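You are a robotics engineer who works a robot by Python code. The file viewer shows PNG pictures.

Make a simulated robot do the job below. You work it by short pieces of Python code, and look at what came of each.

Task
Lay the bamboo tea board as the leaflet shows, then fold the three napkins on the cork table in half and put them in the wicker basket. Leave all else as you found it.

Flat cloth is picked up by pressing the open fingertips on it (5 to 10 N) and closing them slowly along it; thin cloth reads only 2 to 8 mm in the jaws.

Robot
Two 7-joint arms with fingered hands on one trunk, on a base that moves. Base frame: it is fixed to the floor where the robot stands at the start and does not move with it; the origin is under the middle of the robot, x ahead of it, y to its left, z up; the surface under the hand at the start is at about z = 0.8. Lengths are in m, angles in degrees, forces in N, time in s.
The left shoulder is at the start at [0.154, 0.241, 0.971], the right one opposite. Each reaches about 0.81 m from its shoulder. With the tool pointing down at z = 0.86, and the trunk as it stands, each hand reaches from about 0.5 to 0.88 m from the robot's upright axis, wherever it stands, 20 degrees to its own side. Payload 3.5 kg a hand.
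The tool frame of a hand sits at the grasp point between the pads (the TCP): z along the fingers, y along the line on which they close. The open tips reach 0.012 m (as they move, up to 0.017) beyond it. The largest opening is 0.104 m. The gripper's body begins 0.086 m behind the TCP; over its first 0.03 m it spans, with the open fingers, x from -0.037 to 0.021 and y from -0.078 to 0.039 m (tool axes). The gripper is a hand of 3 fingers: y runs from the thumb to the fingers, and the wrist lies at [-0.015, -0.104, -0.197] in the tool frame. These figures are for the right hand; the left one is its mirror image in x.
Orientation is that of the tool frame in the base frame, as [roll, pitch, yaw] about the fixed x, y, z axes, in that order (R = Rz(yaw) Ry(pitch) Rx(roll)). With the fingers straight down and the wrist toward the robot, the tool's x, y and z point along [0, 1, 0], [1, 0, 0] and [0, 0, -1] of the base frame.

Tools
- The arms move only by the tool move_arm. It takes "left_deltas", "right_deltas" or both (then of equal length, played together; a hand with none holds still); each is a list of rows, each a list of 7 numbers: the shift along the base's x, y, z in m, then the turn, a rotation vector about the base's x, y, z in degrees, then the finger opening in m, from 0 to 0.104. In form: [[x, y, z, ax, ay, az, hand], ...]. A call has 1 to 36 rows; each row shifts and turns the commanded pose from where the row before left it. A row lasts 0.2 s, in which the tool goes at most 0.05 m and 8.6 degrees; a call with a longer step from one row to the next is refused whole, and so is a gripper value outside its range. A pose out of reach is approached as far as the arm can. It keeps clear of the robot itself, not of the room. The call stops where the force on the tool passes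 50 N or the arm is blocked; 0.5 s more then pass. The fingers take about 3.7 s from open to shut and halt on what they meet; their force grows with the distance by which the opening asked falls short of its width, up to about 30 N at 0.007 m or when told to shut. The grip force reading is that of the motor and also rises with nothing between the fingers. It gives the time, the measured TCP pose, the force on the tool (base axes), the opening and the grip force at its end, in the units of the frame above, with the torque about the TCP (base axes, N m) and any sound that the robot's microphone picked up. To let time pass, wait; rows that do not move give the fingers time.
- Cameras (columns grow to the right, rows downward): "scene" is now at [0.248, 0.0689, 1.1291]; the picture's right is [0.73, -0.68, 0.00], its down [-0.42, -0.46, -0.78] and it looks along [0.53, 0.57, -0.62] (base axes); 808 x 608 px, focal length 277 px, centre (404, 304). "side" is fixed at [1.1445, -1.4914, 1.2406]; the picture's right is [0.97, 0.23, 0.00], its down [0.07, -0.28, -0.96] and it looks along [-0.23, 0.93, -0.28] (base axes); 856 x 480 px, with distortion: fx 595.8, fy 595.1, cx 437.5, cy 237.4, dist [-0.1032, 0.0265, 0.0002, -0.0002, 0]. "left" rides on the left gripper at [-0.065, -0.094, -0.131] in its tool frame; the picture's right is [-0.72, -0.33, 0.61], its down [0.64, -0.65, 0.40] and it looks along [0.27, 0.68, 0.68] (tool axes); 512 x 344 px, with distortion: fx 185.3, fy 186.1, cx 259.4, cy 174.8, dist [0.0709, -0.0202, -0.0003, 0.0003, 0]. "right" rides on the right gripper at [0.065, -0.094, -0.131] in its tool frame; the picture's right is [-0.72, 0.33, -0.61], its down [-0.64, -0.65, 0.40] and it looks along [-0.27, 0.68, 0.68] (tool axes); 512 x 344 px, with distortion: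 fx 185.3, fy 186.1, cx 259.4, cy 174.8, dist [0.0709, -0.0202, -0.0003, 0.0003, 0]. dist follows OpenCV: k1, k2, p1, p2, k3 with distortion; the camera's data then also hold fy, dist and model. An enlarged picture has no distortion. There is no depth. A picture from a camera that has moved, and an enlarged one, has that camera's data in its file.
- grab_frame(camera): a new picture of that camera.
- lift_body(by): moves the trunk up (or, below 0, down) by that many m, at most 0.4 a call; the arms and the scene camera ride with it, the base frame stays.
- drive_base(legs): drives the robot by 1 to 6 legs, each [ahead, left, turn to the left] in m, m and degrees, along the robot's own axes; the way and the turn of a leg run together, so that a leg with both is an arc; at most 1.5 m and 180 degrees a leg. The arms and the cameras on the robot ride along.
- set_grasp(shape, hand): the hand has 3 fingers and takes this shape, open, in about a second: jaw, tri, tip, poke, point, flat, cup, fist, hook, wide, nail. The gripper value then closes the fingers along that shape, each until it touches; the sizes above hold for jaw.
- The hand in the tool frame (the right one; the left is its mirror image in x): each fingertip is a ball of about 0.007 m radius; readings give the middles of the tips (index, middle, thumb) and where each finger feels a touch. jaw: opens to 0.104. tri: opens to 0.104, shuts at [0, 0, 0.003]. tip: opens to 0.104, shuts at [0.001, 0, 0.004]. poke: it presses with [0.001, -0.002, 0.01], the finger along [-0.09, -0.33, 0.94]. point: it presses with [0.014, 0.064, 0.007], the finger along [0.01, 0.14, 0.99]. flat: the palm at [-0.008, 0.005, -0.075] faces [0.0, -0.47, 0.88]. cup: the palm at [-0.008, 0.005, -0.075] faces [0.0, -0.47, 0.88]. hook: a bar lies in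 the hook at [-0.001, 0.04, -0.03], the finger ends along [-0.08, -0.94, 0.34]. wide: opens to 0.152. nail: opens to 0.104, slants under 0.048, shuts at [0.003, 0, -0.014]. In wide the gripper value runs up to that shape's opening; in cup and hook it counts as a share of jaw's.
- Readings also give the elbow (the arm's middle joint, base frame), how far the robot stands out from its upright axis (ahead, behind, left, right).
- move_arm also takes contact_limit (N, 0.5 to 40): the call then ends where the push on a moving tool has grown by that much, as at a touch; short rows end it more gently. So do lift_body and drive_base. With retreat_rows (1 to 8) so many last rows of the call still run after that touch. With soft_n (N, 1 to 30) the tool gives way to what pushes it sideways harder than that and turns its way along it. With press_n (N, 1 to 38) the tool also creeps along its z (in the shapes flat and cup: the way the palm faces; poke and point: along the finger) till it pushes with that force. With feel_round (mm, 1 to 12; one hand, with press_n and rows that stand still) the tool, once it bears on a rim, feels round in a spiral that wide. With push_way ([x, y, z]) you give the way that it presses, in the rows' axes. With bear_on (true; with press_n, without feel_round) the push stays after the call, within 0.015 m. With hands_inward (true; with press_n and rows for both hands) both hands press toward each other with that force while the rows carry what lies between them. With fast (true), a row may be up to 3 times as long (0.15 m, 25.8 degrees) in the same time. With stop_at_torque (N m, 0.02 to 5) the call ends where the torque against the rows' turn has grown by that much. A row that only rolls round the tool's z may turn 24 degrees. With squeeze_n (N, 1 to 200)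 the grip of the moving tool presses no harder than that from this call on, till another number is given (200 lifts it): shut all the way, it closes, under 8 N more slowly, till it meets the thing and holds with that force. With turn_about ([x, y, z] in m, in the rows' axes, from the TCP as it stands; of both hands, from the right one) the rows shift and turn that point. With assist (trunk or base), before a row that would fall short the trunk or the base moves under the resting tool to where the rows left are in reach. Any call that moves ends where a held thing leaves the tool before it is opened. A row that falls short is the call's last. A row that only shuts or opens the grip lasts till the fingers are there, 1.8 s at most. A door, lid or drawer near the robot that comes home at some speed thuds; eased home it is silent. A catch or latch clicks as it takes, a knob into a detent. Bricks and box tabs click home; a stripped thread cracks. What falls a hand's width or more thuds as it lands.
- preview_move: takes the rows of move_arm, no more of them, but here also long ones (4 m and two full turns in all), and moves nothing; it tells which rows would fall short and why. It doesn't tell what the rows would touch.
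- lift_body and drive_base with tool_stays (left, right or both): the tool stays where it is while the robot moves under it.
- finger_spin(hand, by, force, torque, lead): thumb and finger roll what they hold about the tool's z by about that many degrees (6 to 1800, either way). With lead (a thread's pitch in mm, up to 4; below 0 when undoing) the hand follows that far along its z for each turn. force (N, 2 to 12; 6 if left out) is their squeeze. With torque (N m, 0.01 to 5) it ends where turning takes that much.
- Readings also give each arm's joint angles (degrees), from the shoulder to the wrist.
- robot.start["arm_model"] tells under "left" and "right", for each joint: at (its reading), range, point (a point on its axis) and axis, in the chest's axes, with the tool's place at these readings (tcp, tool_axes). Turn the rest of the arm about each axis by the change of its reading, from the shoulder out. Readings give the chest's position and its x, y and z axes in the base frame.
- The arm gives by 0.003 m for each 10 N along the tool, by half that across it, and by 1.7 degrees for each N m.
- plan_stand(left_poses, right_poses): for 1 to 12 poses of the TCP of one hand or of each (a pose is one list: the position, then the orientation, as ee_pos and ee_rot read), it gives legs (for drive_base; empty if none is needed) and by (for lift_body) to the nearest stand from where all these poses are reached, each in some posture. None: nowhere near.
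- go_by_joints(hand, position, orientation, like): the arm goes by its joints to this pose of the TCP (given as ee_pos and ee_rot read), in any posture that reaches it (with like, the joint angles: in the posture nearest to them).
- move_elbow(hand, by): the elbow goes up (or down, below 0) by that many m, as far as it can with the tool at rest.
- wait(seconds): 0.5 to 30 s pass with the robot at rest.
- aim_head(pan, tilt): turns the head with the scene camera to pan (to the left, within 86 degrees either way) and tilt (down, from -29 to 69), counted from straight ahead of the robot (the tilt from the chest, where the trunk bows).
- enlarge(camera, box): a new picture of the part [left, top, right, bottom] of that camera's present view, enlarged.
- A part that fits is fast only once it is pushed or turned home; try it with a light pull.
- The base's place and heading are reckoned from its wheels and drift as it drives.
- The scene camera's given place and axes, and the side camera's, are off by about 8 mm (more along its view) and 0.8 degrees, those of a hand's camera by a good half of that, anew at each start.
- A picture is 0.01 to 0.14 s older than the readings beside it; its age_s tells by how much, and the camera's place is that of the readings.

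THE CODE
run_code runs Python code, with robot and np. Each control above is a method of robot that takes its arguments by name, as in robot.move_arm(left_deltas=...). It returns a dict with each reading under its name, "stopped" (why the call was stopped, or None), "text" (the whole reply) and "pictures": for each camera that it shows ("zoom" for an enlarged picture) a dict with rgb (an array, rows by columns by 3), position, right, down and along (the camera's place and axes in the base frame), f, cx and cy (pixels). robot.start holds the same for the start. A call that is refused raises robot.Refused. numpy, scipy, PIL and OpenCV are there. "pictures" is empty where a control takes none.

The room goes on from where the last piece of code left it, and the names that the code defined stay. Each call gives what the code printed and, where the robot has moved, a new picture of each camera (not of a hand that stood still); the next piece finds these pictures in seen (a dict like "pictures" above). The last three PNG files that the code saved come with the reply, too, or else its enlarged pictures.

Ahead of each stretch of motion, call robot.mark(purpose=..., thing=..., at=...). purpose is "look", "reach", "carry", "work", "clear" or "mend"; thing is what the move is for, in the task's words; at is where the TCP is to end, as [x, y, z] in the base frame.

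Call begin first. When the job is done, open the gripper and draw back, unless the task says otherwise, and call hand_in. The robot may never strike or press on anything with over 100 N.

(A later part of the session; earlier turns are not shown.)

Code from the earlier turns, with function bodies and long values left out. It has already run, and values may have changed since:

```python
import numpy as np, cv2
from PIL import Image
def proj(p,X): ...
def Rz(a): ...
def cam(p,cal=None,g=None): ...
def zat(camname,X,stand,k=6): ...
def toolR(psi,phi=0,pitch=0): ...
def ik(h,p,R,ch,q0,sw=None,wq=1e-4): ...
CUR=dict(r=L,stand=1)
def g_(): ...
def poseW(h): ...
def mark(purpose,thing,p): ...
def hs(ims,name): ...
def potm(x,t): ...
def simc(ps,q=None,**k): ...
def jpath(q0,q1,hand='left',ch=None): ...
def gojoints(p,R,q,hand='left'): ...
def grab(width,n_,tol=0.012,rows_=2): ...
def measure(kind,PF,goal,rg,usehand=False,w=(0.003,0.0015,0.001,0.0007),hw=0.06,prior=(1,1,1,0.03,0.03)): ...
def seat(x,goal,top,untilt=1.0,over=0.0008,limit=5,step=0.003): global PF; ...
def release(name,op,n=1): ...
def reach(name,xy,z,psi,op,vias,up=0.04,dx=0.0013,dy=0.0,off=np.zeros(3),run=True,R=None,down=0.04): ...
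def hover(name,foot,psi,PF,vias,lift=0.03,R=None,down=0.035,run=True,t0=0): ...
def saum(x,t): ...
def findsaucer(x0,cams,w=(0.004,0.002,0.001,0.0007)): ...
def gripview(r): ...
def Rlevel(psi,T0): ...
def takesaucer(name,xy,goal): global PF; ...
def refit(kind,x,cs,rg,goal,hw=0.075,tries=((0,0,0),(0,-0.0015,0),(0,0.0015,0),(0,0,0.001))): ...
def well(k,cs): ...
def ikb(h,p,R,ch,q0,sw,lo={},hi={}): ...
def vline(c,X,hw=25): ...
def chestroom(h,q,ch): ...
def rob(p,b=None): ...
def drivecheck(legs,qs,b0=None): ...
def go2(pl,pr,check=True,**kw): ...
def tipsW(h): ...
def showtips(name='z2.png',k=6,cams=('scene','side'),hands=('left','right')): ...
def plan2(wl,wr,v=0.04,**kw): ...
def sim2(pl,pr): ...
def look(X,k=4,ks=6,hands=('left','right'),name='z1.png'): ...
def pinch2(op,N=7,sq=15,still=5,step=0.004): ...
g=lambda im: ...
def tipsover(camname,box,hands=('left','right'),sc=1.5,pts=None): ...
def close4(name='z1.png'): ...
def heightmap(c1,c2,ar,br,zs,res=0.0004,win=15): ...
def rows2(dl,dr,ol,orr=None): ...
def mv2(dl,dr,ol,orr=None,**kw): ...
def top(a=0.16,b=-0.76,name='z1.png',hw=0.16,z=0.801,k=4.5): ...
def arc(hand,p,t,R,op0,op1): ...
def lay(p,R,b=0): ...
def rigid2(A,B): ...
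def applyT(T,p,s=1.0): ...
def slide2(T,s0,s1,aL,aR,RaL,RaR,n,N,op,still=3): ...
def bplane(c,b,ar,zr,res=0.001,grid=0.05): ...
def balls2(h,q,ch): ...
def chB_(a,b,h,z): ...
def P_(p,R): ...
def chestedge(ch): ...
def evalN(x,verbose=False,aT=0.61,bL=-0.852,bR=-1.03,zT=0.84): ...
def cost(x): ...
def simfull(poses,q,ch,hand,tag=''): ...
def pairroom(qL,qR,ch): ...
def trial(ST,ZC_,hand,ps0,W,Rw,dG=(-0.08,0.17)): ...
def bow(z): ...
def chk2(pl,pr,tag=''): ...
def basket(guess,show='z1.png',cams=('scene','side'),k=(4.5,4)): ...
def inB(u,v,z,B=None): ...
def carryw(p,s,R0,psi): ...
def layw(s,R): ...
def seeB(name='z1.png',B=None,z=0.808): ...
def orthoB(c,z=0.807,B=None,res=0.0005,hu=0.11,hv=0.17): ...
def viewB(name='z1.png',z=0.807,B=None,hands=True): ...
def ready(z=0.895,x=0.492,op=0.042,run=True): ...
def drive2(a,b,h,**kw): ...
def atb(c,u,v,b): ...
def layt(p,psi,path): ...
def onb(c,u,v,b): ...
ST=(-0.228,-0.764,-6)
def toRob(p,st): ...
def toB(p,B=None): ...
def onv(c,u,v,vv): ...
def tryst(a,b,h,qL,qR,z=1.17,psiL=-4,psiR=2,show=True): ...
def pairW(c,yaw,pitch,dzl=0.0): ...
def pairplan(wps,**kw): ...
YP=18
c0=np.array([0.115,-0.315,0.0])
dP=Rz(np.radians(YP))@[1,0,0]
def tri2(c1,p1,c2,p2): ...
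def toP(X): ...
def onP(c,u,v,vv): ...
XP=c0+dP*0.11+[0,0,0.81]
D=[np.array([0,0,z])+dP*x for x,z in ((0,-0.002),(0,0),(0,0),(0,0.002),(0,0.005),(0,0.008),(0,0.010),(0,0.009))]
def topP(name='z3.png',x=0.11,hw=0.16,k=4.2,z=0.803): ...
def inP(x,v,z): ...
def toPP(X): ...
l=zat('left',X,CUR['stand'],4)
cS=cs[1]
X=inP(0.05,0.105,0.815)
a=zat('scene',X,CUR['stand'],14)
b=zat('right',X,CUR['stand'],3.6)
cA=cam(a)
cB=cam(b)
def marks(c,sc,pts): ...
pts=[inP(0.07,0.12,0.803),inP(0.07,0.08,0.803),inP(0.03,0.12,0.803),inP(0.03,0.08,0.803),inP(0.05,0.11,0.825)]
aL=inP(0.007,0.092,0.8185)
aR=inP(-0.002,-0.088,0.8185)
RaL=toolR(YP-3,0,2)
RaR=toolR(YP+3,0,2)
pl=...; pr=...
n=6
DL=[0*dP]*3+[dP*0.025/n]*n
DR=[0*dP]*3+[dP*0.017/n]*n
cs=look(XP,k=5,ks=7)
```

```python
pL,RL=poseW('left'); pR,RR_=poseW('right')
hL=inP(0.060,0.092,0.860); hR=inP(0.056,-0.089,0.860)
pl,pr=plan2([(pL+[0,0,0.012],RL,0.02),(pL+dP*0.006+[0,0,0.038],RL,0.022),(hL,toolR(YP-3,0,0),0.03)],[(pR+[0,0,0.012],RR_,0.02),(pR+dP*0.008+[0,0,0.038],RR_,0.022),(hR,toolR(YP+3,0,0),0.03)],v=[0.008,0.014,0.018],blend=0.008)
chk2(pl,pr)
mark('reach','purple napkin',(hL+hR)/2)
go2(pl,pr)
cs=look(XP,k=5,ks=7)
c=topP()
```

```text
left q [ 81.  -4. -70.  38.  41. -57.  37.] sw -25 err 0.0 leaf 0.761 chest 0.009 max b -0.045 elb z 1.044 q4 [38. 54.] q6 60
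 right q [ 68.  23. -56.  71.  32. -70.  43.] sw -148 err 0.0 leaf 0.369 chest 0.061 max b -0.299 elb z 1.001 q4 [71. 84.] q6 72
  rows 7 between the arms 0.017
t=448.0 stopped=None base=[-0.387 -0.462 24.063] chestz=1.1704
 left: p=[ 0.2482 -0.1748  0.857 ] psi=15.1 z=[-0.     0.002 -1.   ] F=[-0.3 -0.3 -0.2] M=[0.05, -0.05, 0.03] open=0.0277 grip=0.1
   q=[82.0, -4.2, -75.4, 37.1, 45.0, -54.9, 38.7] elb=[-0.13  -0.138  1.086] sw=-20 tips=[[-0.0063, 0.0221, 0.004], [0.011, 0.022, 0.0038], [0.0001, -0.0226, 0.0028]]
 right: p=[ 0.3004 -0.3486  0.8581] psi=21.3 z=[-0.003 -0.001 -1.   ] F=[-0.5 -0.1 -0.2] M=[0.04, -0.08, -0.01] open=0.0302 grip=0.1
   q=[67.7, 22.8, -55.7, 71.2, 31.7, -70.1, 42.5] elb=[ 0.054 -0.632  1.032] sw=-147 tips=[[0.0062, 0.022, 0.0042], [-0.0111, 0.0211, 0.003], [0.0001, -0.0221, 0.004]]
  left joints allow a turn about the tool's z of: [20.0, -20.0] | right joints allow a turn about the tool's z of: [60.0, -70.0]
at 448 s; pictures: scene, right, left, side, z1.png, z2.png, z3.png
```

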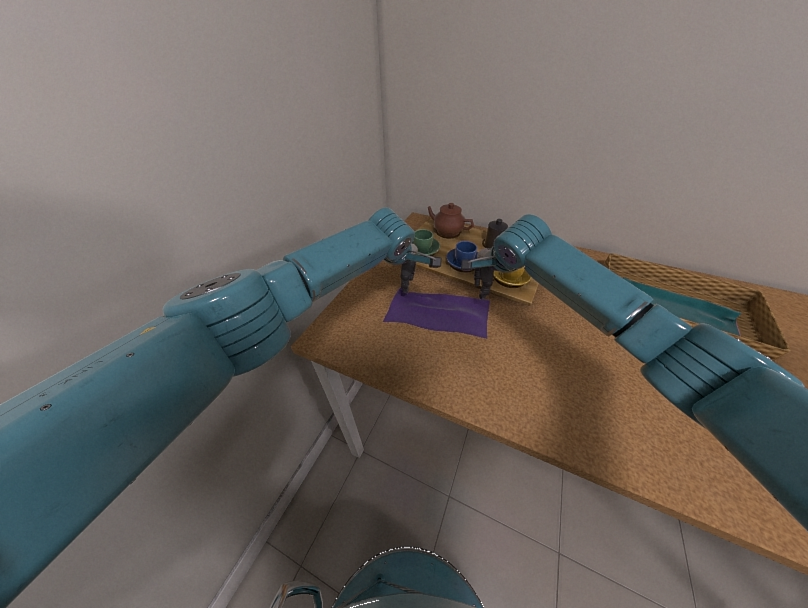

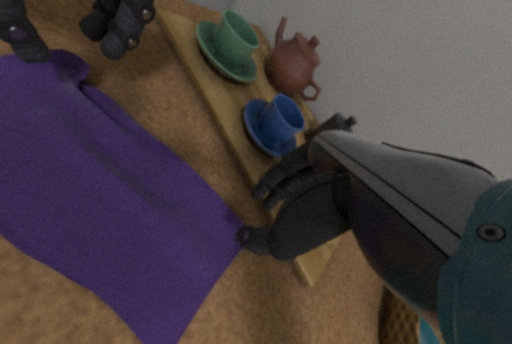

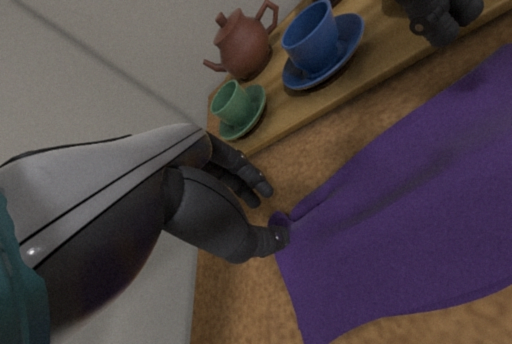

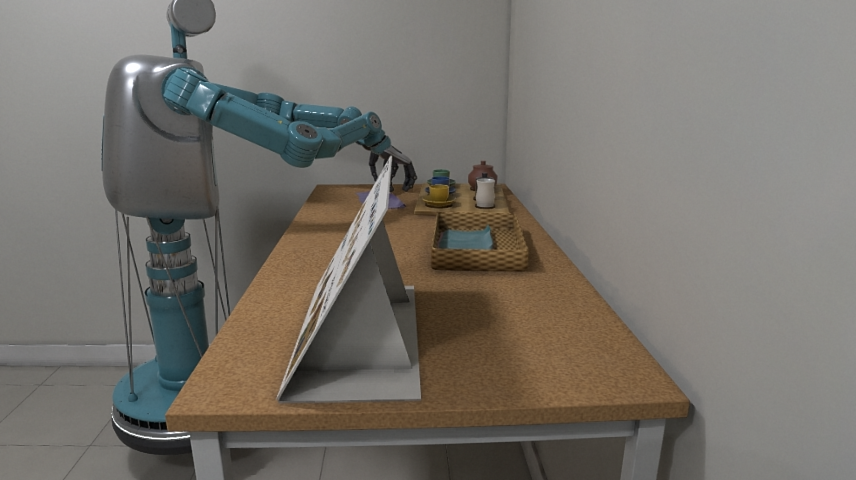

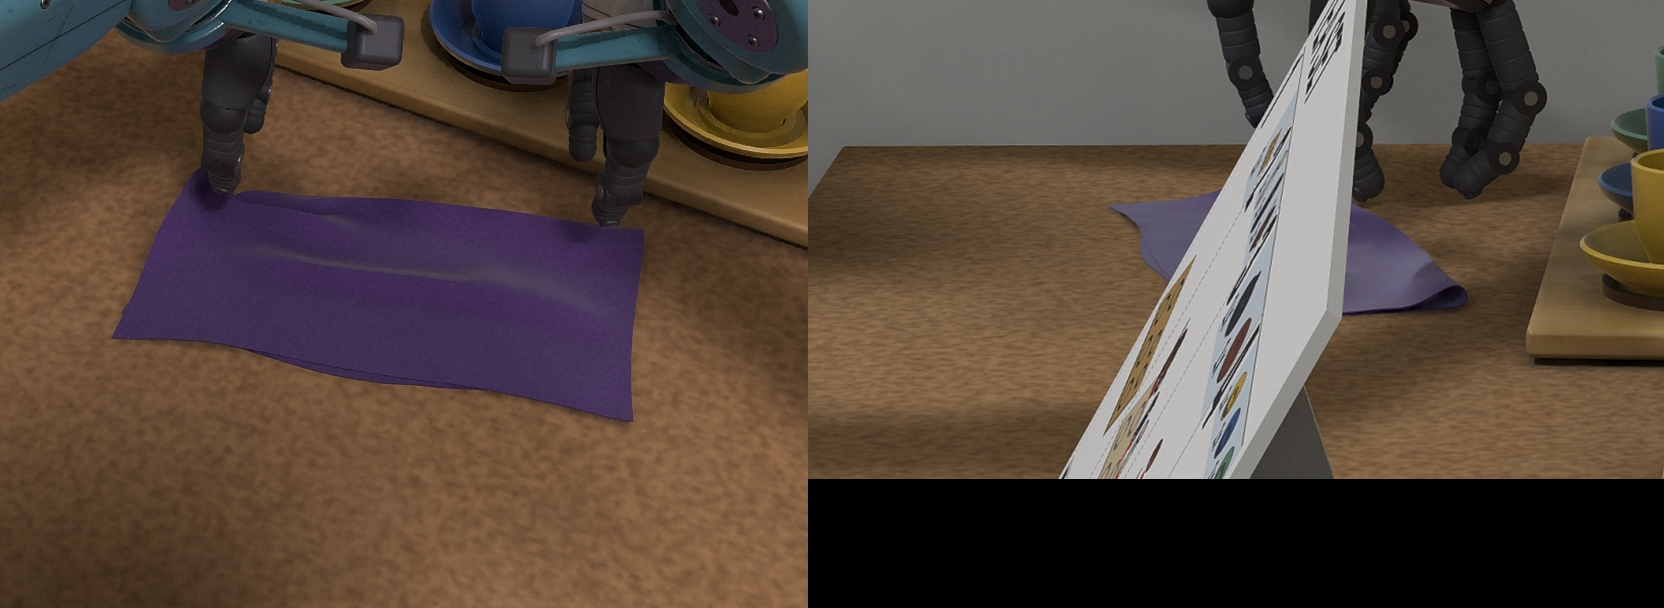

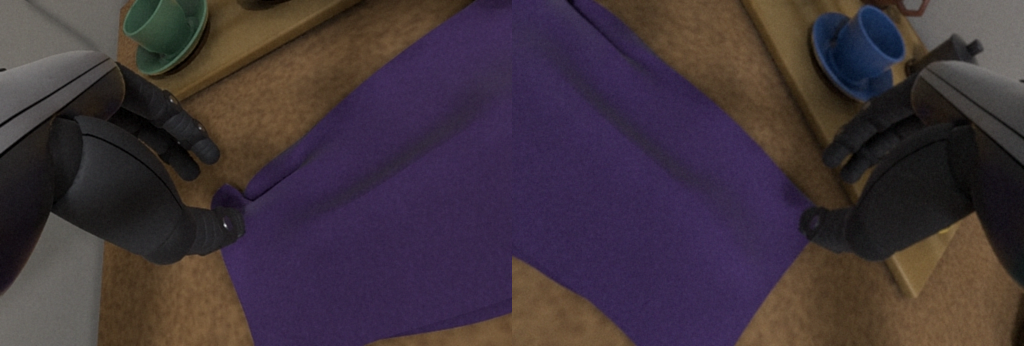

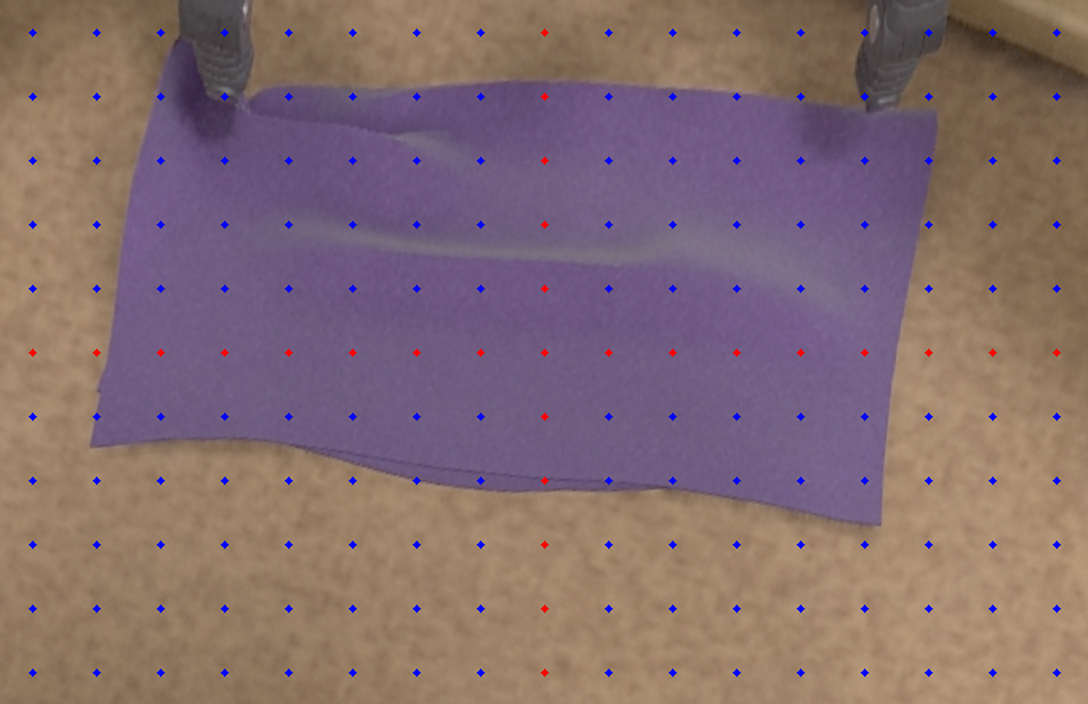

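```python
X=inP(0.065,0.09,0.812)
a=zat('scene',X,CUR['stand'],12); b=zat('right',X,CUR['stand'],3.2); l=zat('left',X,CUR['stand'],3.5)
cA=cam(a); cB=cam(b); cL=cam(l)
pts=[inP(0.08,0.12,0.801),inP(0.08,0.06,0.801),inP(0.04,0.12,0.803),inP(0.04,0.06,0.803),inP(0.07,0.11,0.825),inP(0.075,0.08,0.808),inP(0.06,0.09,0.815)]
hs([marks(cA,1,pts),marks(cB,1.75,pts)],'z1.png'); Image.fromarray(marks(cL,2,pts)).save('z2.png')
cS=cs[1]
for nm,(u,v),vv in (('R nose',(1467-808,297),-0.12),('R top',(1452-808,284),-0.12)):
    q=onP(cS,u,v,vv); q[0]-=0.11; print(nm,np.round(q,4))
```

```text
R nose [ 0.0698 -0.12    0.8059]
R top [ 0.0629 -0.12    0.8124]
at 448 s; pictures: z1.png, z2.png
```

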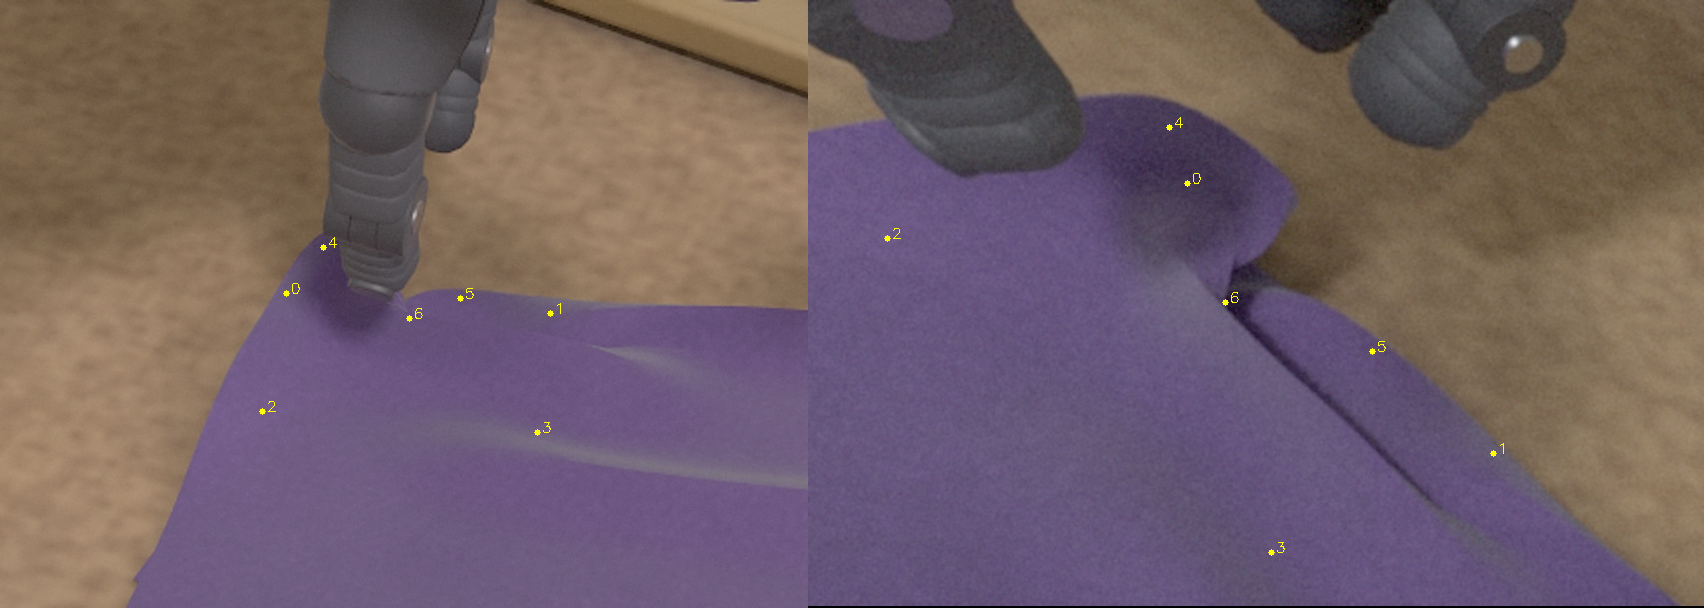

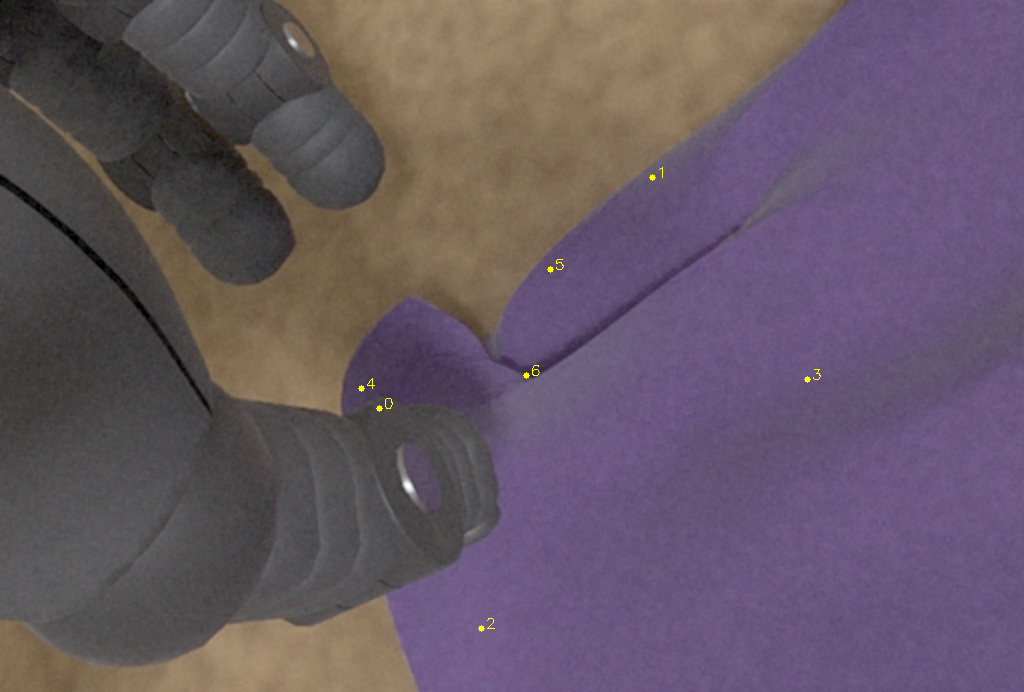

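```python
tL=inP(0.0705,0.087,0.8165); tR=inP(0.0635,-0.091,0.8165)
pl,pr=plan2([(tL+[0,0,0.022],toolR(YP-4,0,0)),(tL,toolR(YP-4,0,0))],[(tR+[0,0,0.022],toolR(YP+4,0,0)),(tR,toolR(YP+4,0,0))],v=0.012,blend=0.006,op=0.026); chk2(pl,pr)
mark('reach','purple napkin',(tL+tR)/2)
go2(pl,pr)
close4('z3.png')
D=[0*dP]*3+[-0.001*dP]*5+[0*dP]*2
mv2(D,D,[0.026]*3+[0.0]*7,press_n=4,squeeze_n=10)
close4('z4.png')
```

```text
left q [ 81. -16. -71.  11.  48. -42.  25.] sw 75 err 0.0034 leaf 0.768 chest -0.009 max b -0.082 elb z 1.087 q4 [11. 35.] q6 54
 right q [ 66.  21. -57.  64.  31. -63.  41.] sw -147 err 0.0 leaf 0.399 chest 0.055 max b -0.3 elb z 1.02 q4 [64. 70.] q6 69
  rows 5 between the arms 0.018
PREVIEW: left hand would fall short: row 4 (row 4: the arm is stretched; short by 0.011 m and 0.0 degrees; the last pose is in reach with the trunk moved by -0.1 m; with assist the robot looks for a place from which the rows are in reach)
left fingertips at the last pose, as now bent (base frame): [[0.576, 0.373, 0.814], [0.568, 0.389, 0.814], [0.533, 0.358, 0.815]]
right fingertips at the last pose, as now bent (base frame): [[0.653, 0.229, 0.813], [0.662, 0.215, 0.814], [0.619, 0.199, 0.814]]
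Traceback (most recent call last):
  File "code193", line 4, in <module>
    go2(pl,pr)
    ~~~^^^^^^^
  File "code98", line 5, in go2
    if not t.startswith('every row is in reach'): print('PREVIEW:',t); raise RuntimeError('not in reach')
                                                                       ^^^^^^^^^^^^^^^^^^^^^^^^^^^^^^^^^^
RuntimeError: not in reach
at 448 s; pictures: scene, side
```

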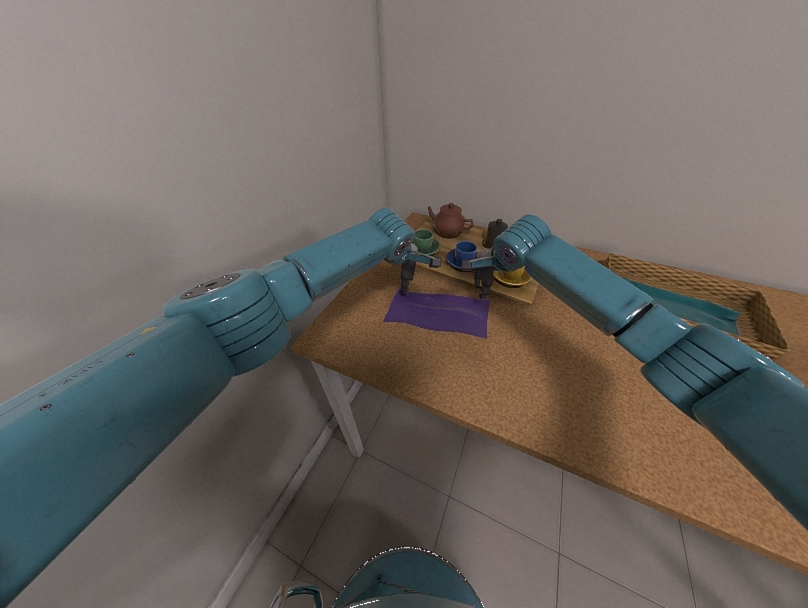

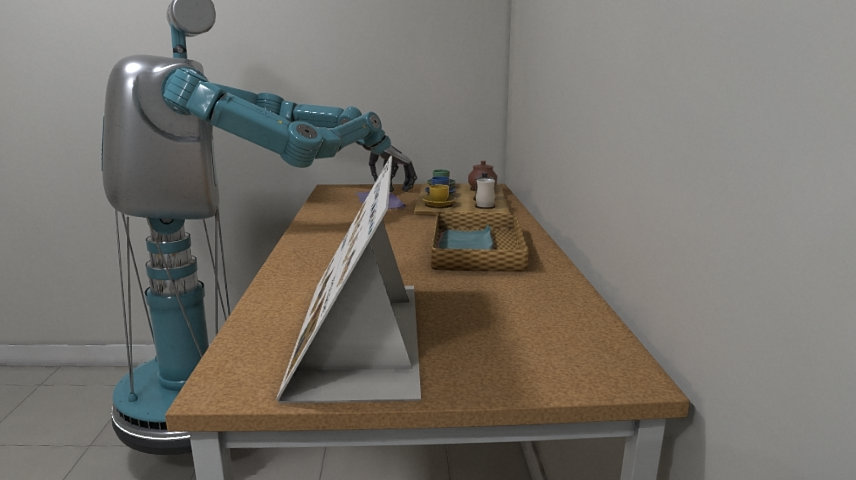

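```python
r=CUR['r']; qL0=np.array(r['left_joint angles']); qR0=np.array(r['right_joint angles'])
for st in ((-0.355,-0.465,20),(-0.345,-0.475,17),(-0.34,-0.48,14),(-0.335,-0.48,18)):
    ch=chB_(*st,1.17); s=''
    for h,t,q,psi in (('left',tL,qL0,YP-4),('right',tR,qR0,YP+4)):
        q,e,pts=ik(h,poseW(h)[0],poseW(h)[1],ch,q,sw=-22 if h=='left' else -147); q,e,pts=ik(h,t,toolR(psi),ch,q); X,rr,_,_=balls2(h,q,ch)
        s+=f" | {h} {np.round(q)} e {e:.4f} maxb {(X[:,1]+rr).max():.3f} chest {chestroom(h,q,ch):.3f}"
    print(st,s)
    # carry pose
    s=''
    for h,sg,q in (('left',1,qL0),('right',-1,qR0)):
        t=rob(toRob(inB(-0.135,sg*0.089,0.96),ST),np.array(st)); q,e,pts=ik(h,t,toolR(st[2]-3*sg,0,22),ch,q,sw=-22 if h=='left' else -147); X,rr,_,_=balls2(h,q,ch)
        s+=f" | {h} {np.round(t,3)} {np.round(q)} maxb {(X[:,1]+rr).max():.3f}"
    print('   carry',s)
```

```text
(-0.355, -0.465, 20)  | left [ 74.   8. -73.  54.  37. -57.  46.] e 0.0000 maxb -0.040 chest 0.031 | right [ 66.  16. -60.  66.  29. -65.  44.] e 0.0000 maxb -0.301 chest 0.045
   carry  | left [ 0.149 -0.146  0.96 ] [ 69.  37. -66. 117.  16. -80.  67.] maxb 0.079 | right [ 0.212 -0.313  0.96 ] [ 65.  21. -63. 110.   8. -87.  63.] maxb -0.284
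(-0.345, -0.475, 17)  | left [ 72.  17. -71.  65.  36. -61.  49.] e 0.0000 maxb -0.022 chest 0.048 | right [ 68.  10. -63.  62.  29. -64.  44.] e 0.0000 maxb -0.301 chest 0.033
   carry  | left [ 0.175 -0.183  0.96 ] [ 69.  37. -66. 117.  16. -80.  67.] maxb 0.060 | right [ 0.229 -0.353  0.96 ] [ 65.  21. -63. 110.   8. -87.  63.] maxb -0.316
(-0.34, -0.48, 14)  | left [ 70.  24. -69.  72.  34. -63.  51.] e 0.0000 maxb -0.011 chest 0.061 | right [ 70.   5. -65.  56.  29. -62.  43.] e 0.0000 maxb -0.301 chest 0.022
   carry  | left [ 0.195 -0.215  0.96 ] [ 69.  37. -66. 117.  16. -80.  67.] maxb 0.046 | right [ 0.239 -0.388  0.96 ] [ 65.  21. -63. 110.   8. -87.  63.] maxb -0.343
(-0.335, -0.48, 18)  | left [ 71.  18. -71.  67.  35. -61.  49.] e 0.0000 maxb -0.020 chest 0.050 | right [ 67.  12. -63.  66.  28. -66.  47.] e 0.0000 maxb -0.301 chest 0.036
   carry  | left [ 0.18  -0.179  0.96 ] [ 69.  37. -66. 117.  16. -80.  67.] maxb 0.058 | right [ 0.236 -0.348  0.96 ] [ 65.  21. -63. 110.   8. -87.  63.] maxb -0.314
at 448 s; pictures: none, as the robot has not moved
```

```python
mark('reach','purple napkin',(tL+tR)/2)
p0L,p0R=poseW('left')[0],poseW('right')[0]
drive2(-0.350,-0.478,17,tool_stays='both')
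print('hand shift',np.round(poseW('left')[0]-p0L,4),np.round(poseW('right')[0]-p0R,4))
c=topP('z1.png')
cB=cam(zat('right',inP(0.07,-0.08,0.808),CUR['stand'],3.5)); cL=cam(zat('left',inP(0.065,0.09,0.812),CUR['stand'],3.5))
hs([marks(cL,1.6,pts),marks(cB,1.6,[inP(0.07,-0.12,0.806),inP(0.07,-0.09,0.806),inP(0.07,-0.06,0.806),inP(0.08,-0.09,0.806),inP(0.06,-0.09,0.806)])],'z2.png')
```

```text
[0.0291, -0.0284, -7.06] None
localize n 59 inl 57 med 0.27 span [0.625 1.225] base [-0.3466 -0.4769 17.0435] change [ 0.0001 -0.0001 -0.0191]
t=450.1 stopped=None base=[-0.347 -0.477 17.044] chestz=1.1698
 left: p=[ 0.2496 -0.1757  0.8574] psi=14.7 z=[-0.002  0.001 -1.   ] F=[ 0.3 -0.2 -0.4] M=[0.0, 0.0, 0.02] open=0.0277 grip=0.0
   q=[76.6, 21.0, -73.8, 72.2, 39.5, -65.9, 51.8] elb=[-0.108 -0.067  1.063] sw=-18 tips=[[-0.0063, 0.0221, 0.004], [0.0115, 0.0225, 0.0038], [0.0001, -0.0226, 0.0028]]
 right: p=[ 0.3016 -0.3503  0.8583] psi=20.7 z=[-0. -0. -1.] F=[-0.4  0.3 -0.2] M=[-0.01, -0.07, -0.02] open=0.0305 grip=0.1
   q=[69.8, 11.4, -60.5, 68.2, 28.9, -71.2, 45.3] elb=[ 0.064 -0.64   1.032] sw=-146 tips=[[0.0062, 0.022, 0.0042], [-0.0111, 0.0211, 0.003], [0.0001, -0.0221, 0.004]]
hand shift [ 0.0014 -0.0009  0.0004] [ 0.0011 -0.0017  0.0002]
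at 450 s; pictures: scene, side, z0.png, z1.png, z2.png
```

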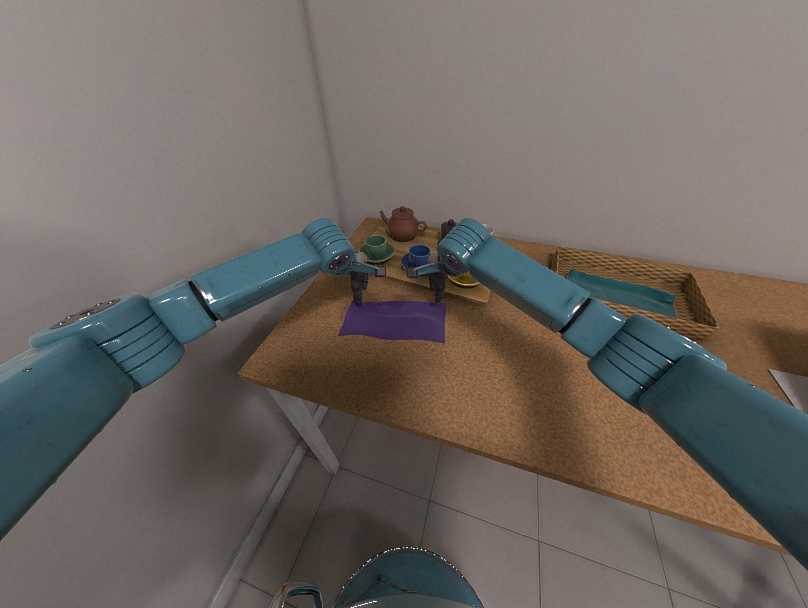

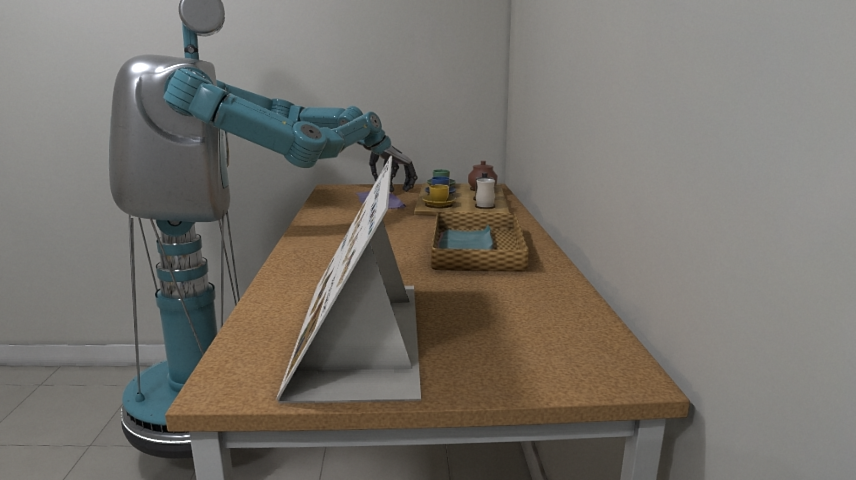

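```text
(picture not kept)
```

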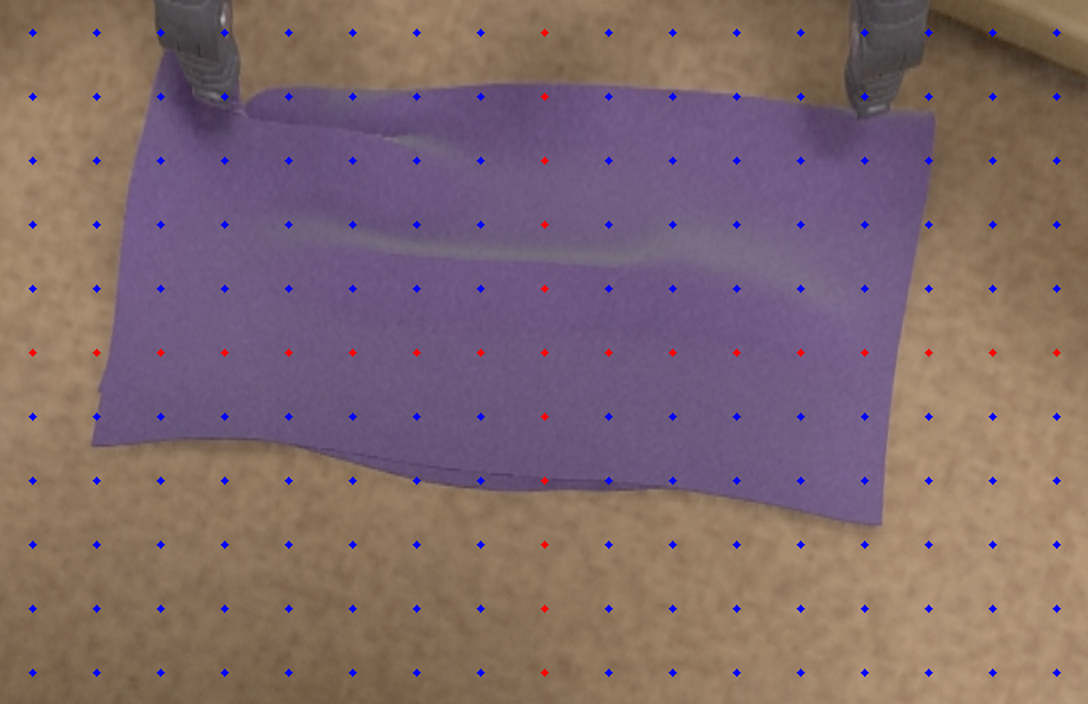

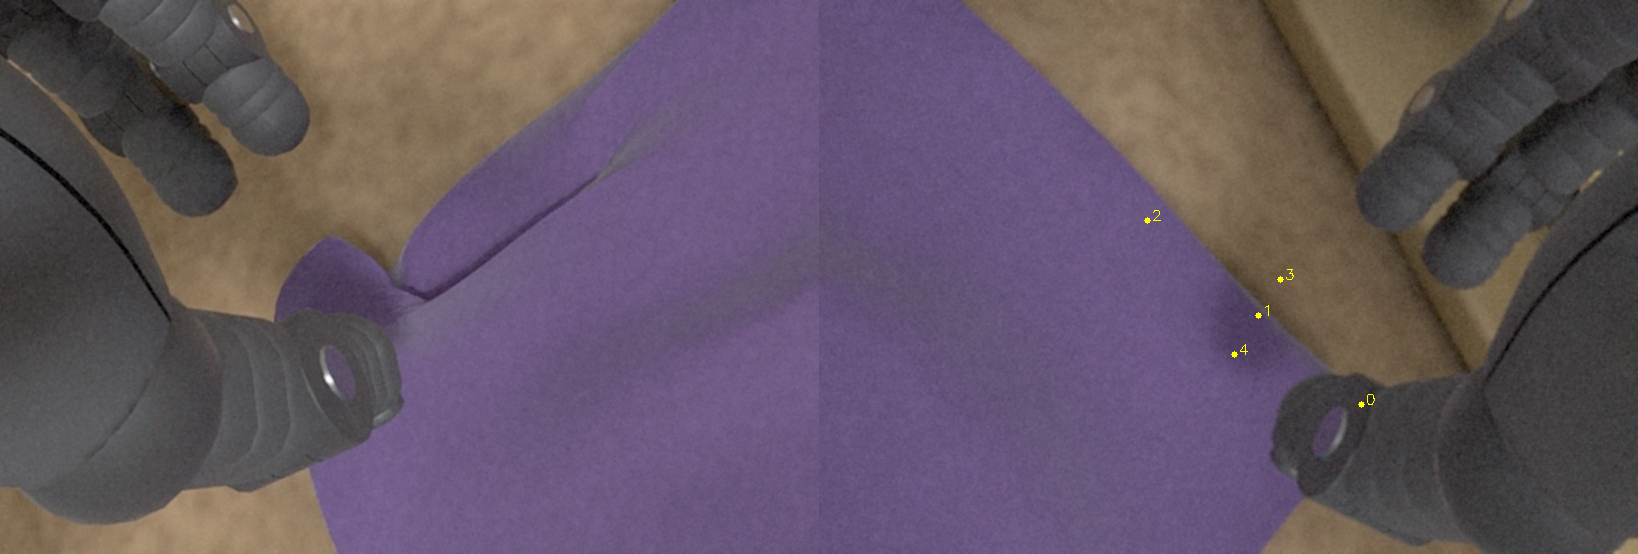

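```python
pl,pr=plan2([(tL+[0,0,0.022],toolR(YP-4,0,0)),(tL,toolR(YP-4,0,0))],[(tR+[0,0,0.022],toolR(YP+4,0,0)),(tR,toolR(YP+4,0,0))],v=0.012,blend=0.006,op=0.026); chk2(pl,pr)
mark('reach','purple napkin',(tL+tR)/2)
go2(pl,pr)
close4('z3.png')
D=[0*dP]*3+[-0.001*dP]*5+[0*dP]*2
mv2(D,D,[0.026]*3+[0.0]*7,press_n=4,squeeze_n=10)
close4('z4.png')
```

```text
left q [ 74.  18. -75.  64.  38. -59.  50.] sw -18 err 0.0 leaf 0.768 chest 0.05 max b -0.007 elb z 1.048 q4 [64. 71.] q6 65
 right q [ 68.   9. -62.  61.  28. -64.  43.] sw -146 err 0.0 leaf 0.388 chest 0.031 max b -0.301 elb z 1.021 q4 [61. 67.] q6 70
  rows 5 between the arms 0.018
t=451.4 stopped=None base=[-0.347 -0.477 16.944] chestz=1.1698
 left: p=[ 0.2597 -0.1767  0.8165] psi=14.2 z=[-0.002  0.001 -1.   ] F=[ 0.3 -0.2 -0.2] M=[0.0, 0.01, 0.01] open=0.0252 grip=0.1
   q=[73.7, 17.3, -74.4, 63.8, 37.6, -59.5, 49.8] elb=[-0.103 -0.086  1.047] sw=-19 tips=[[-0.0056, 0.0202, 0.0041], [0.0113, 0.02, 0.0044], [0.0006, -0.0204, 0.0025]]
 right: p=[ 0.3076 -0.3479  0.8164] psi=21.7 z=[ 0.001 -0.002 -1.   ] F=[-0.3  0.5  0.4] M=[-0.06, -0.03, -0.01] open=0.0258 grip=0.1
   q=[67.4, 9.1, -61.2, 60.8, 27.4, -63.9, 43.2] elb=[ 0.056 -0.63   1.02 ] sw=-145 tips=[[0.0056, 0.0197, 0.0042], [-0.0117, 0.02, 0.0041], [0.0002, -0.0219, 0.0026]]
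  left joints allow a turn about the tool's z of: [60.0, -60.0] | right joints allow a turn about the tool's z of: [50.0, -50.0]
t=454.0 stopped=None base=[-0.347 -0.477 16.944] chestz=1.1699
 left: p=[ 0.2554 -0.1784  0.8136] psi=14.2 z=[ 0.002  0.    -1.   ] F=[ 0.3 -1.5  5.3] M=[-0.02, -0.02, 0.04] open=0.0 grip=10.3
   q=[72.9, 18.0, -74.4, 65.3, 36.7, -59.6, 50.8] elb=[-0.106 -0.083  1.043] sw=-19 tips=[[-0.0059, 0.0044, 0.0055], [0.0111, 0.0046, 0.0036], [0.0013, -0.009, 0.0045]]
 right: p=[ 0.3036 -0.3485  0.8138] psi=21.8 z=[ 0.003  0.001 -1.   ] F=[1.2 1.3 3.4] M=[-0.03, 0.01, 0.0] open=0.0 grip=9.2
   q=[66.7, 9.5, -61.3, 62.1, 26.8, -64.0, 43.9] elb=[ 0.055 -0.632  1.017] sw=-145 tips=[[0.0046, 0.0038, 0.0038], [-0.012, 0.0038, 0.0045], [-0.0005, -0.0077, 0.0037]]
  left joints allow a turn about the tool's z of: [60.0, -60.0] | right joints allow a turn about the tool's z of: [50.0, -60.0]
['left_mean force: [1.12, -0.1, 5.15]', 'right_mean force: [1.25, 1.58, 3.86]']
at 454 s; pictures: scene, right, left, side, z3.png, z4.png
```

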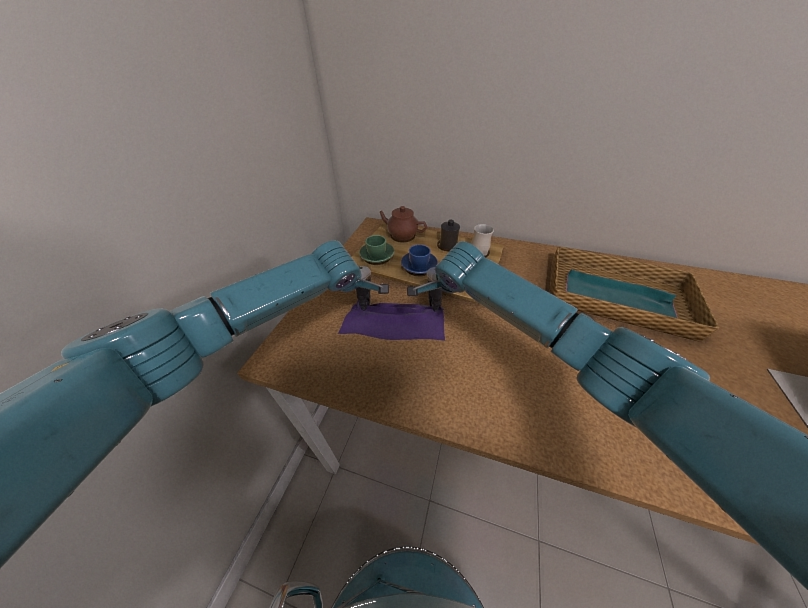

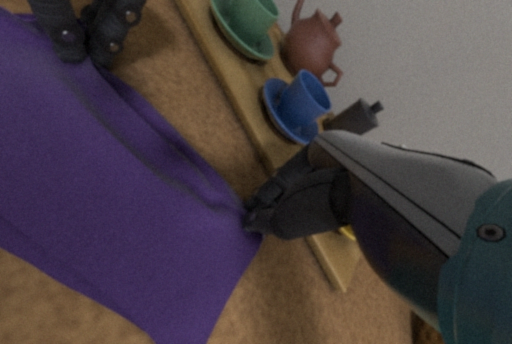

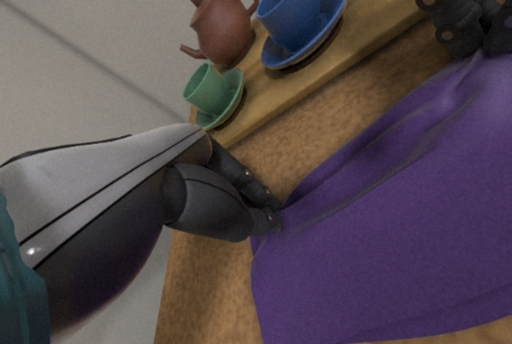

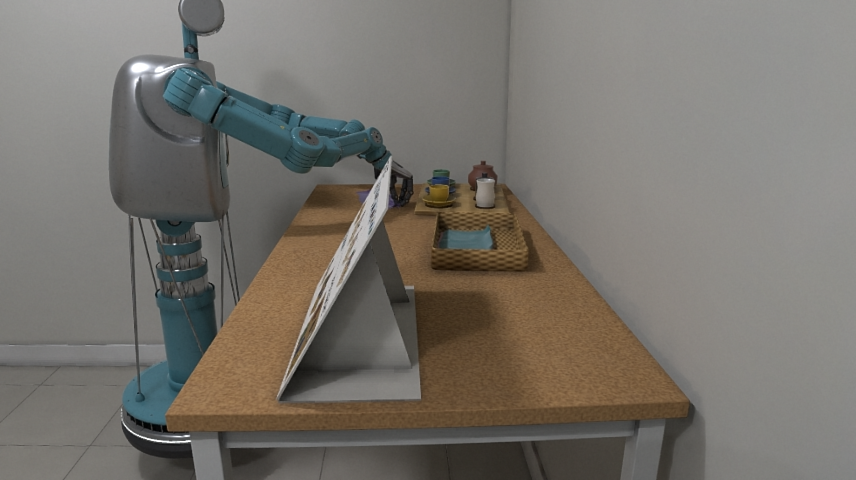

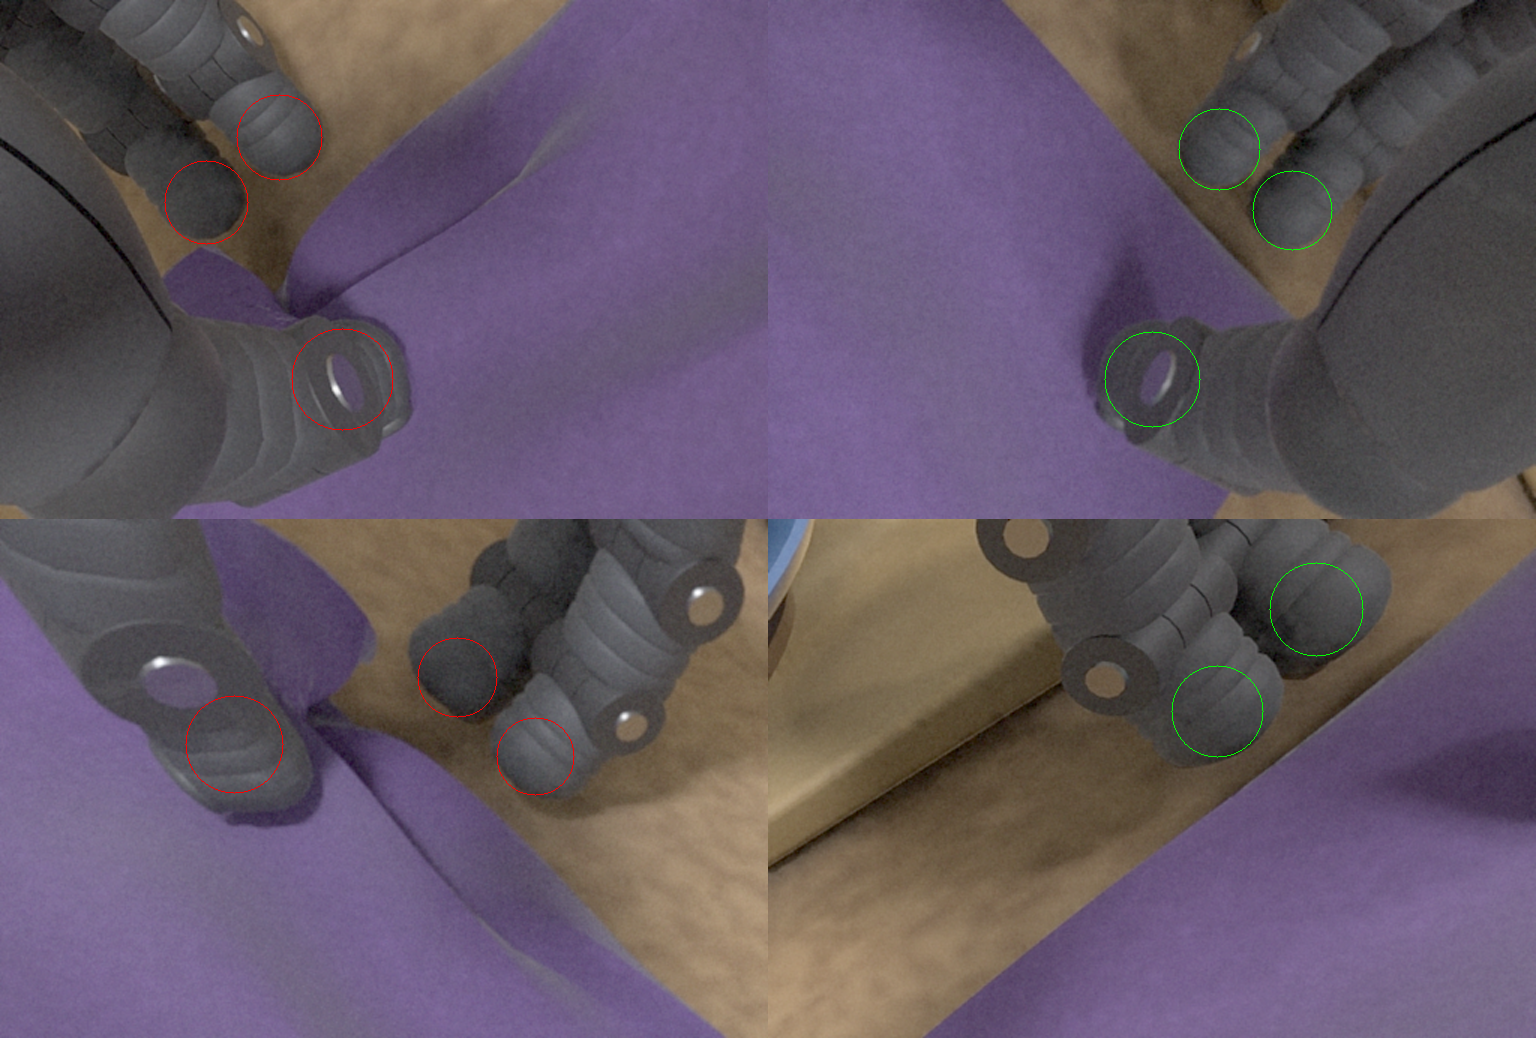

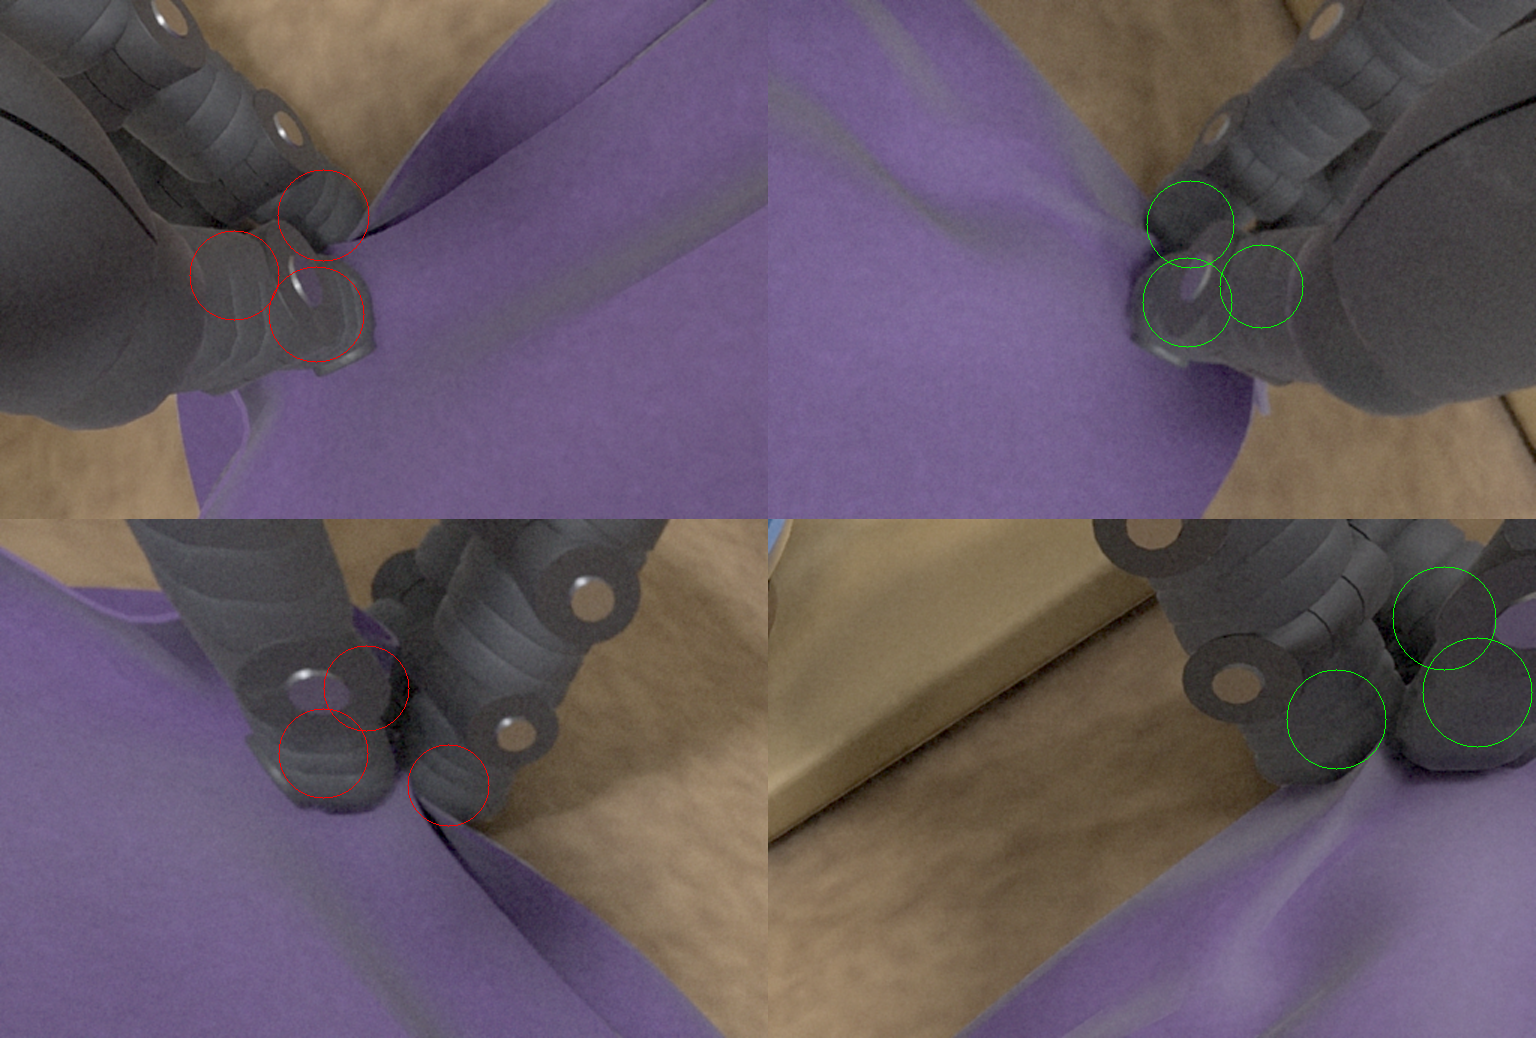

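```python
mark('carry','purple napkin',inB(0.06,0,0.836))
D=[np.array([0,0,z])+dP*x for x,z in ((0,0.003),(0,0.004),(-0.001,0.006),(-0.001,0.008),(-0.002,0.009),(-0.002,0.008))]
mv2(D,D,0.0)
cs=look(XP+[0,0,0.01],k=5,ks=7)
```

```text
t=455.7 stopped=None base=[-0.347 -0.477 16.944] chestz=1.1698
 left: p=[ 0.2491 -0.1794  0.849 ] psi=14.2 z=[-0.     0.002 -1.   ] F=[ 0.2 -0.8 -1.5] M=[0.03, -0.08, 0.01] open=0.0 grip=9.9
   q=[75.0, 20.4, -72.7, 71.8, 38.1, -65.4, 51.1] elb=[-0.108 -0.07   1.055] sw=-20 tips=[[-0.0059, 0.004, 0.0036], [0.0112, 0.003, 0.0042], [0.0013, -0.009, 0.0045]]
 right: p=[ 0.2977 -0.3515  0.849 ] psi=21.7 z=[-0. -0. -1.] F=[-0.3  0.9 -0.4] M=[-0.01, -0.04, -0.03] open=0.0 grip=9.7
   q=[68.2, 11.6, -59.7, 68.9, 28.0, -70.5, 44.3] elb=[ 0.062 -0.642  1.025] sw=-145 tips=[[0.0046, 0.0038, 0.0038], [-0.0122, 0.0024, 0.0046], [-0.0005, -0.0077, 0.0037]]
  left joints allow a turn about the tool's z of: [70.0, -70.0] | right joints allow a turn about the tool's z of: [60.0, -70.0]
[]
at 456 s; pictures: scene, right, left, side, z1.png, z2.png
```

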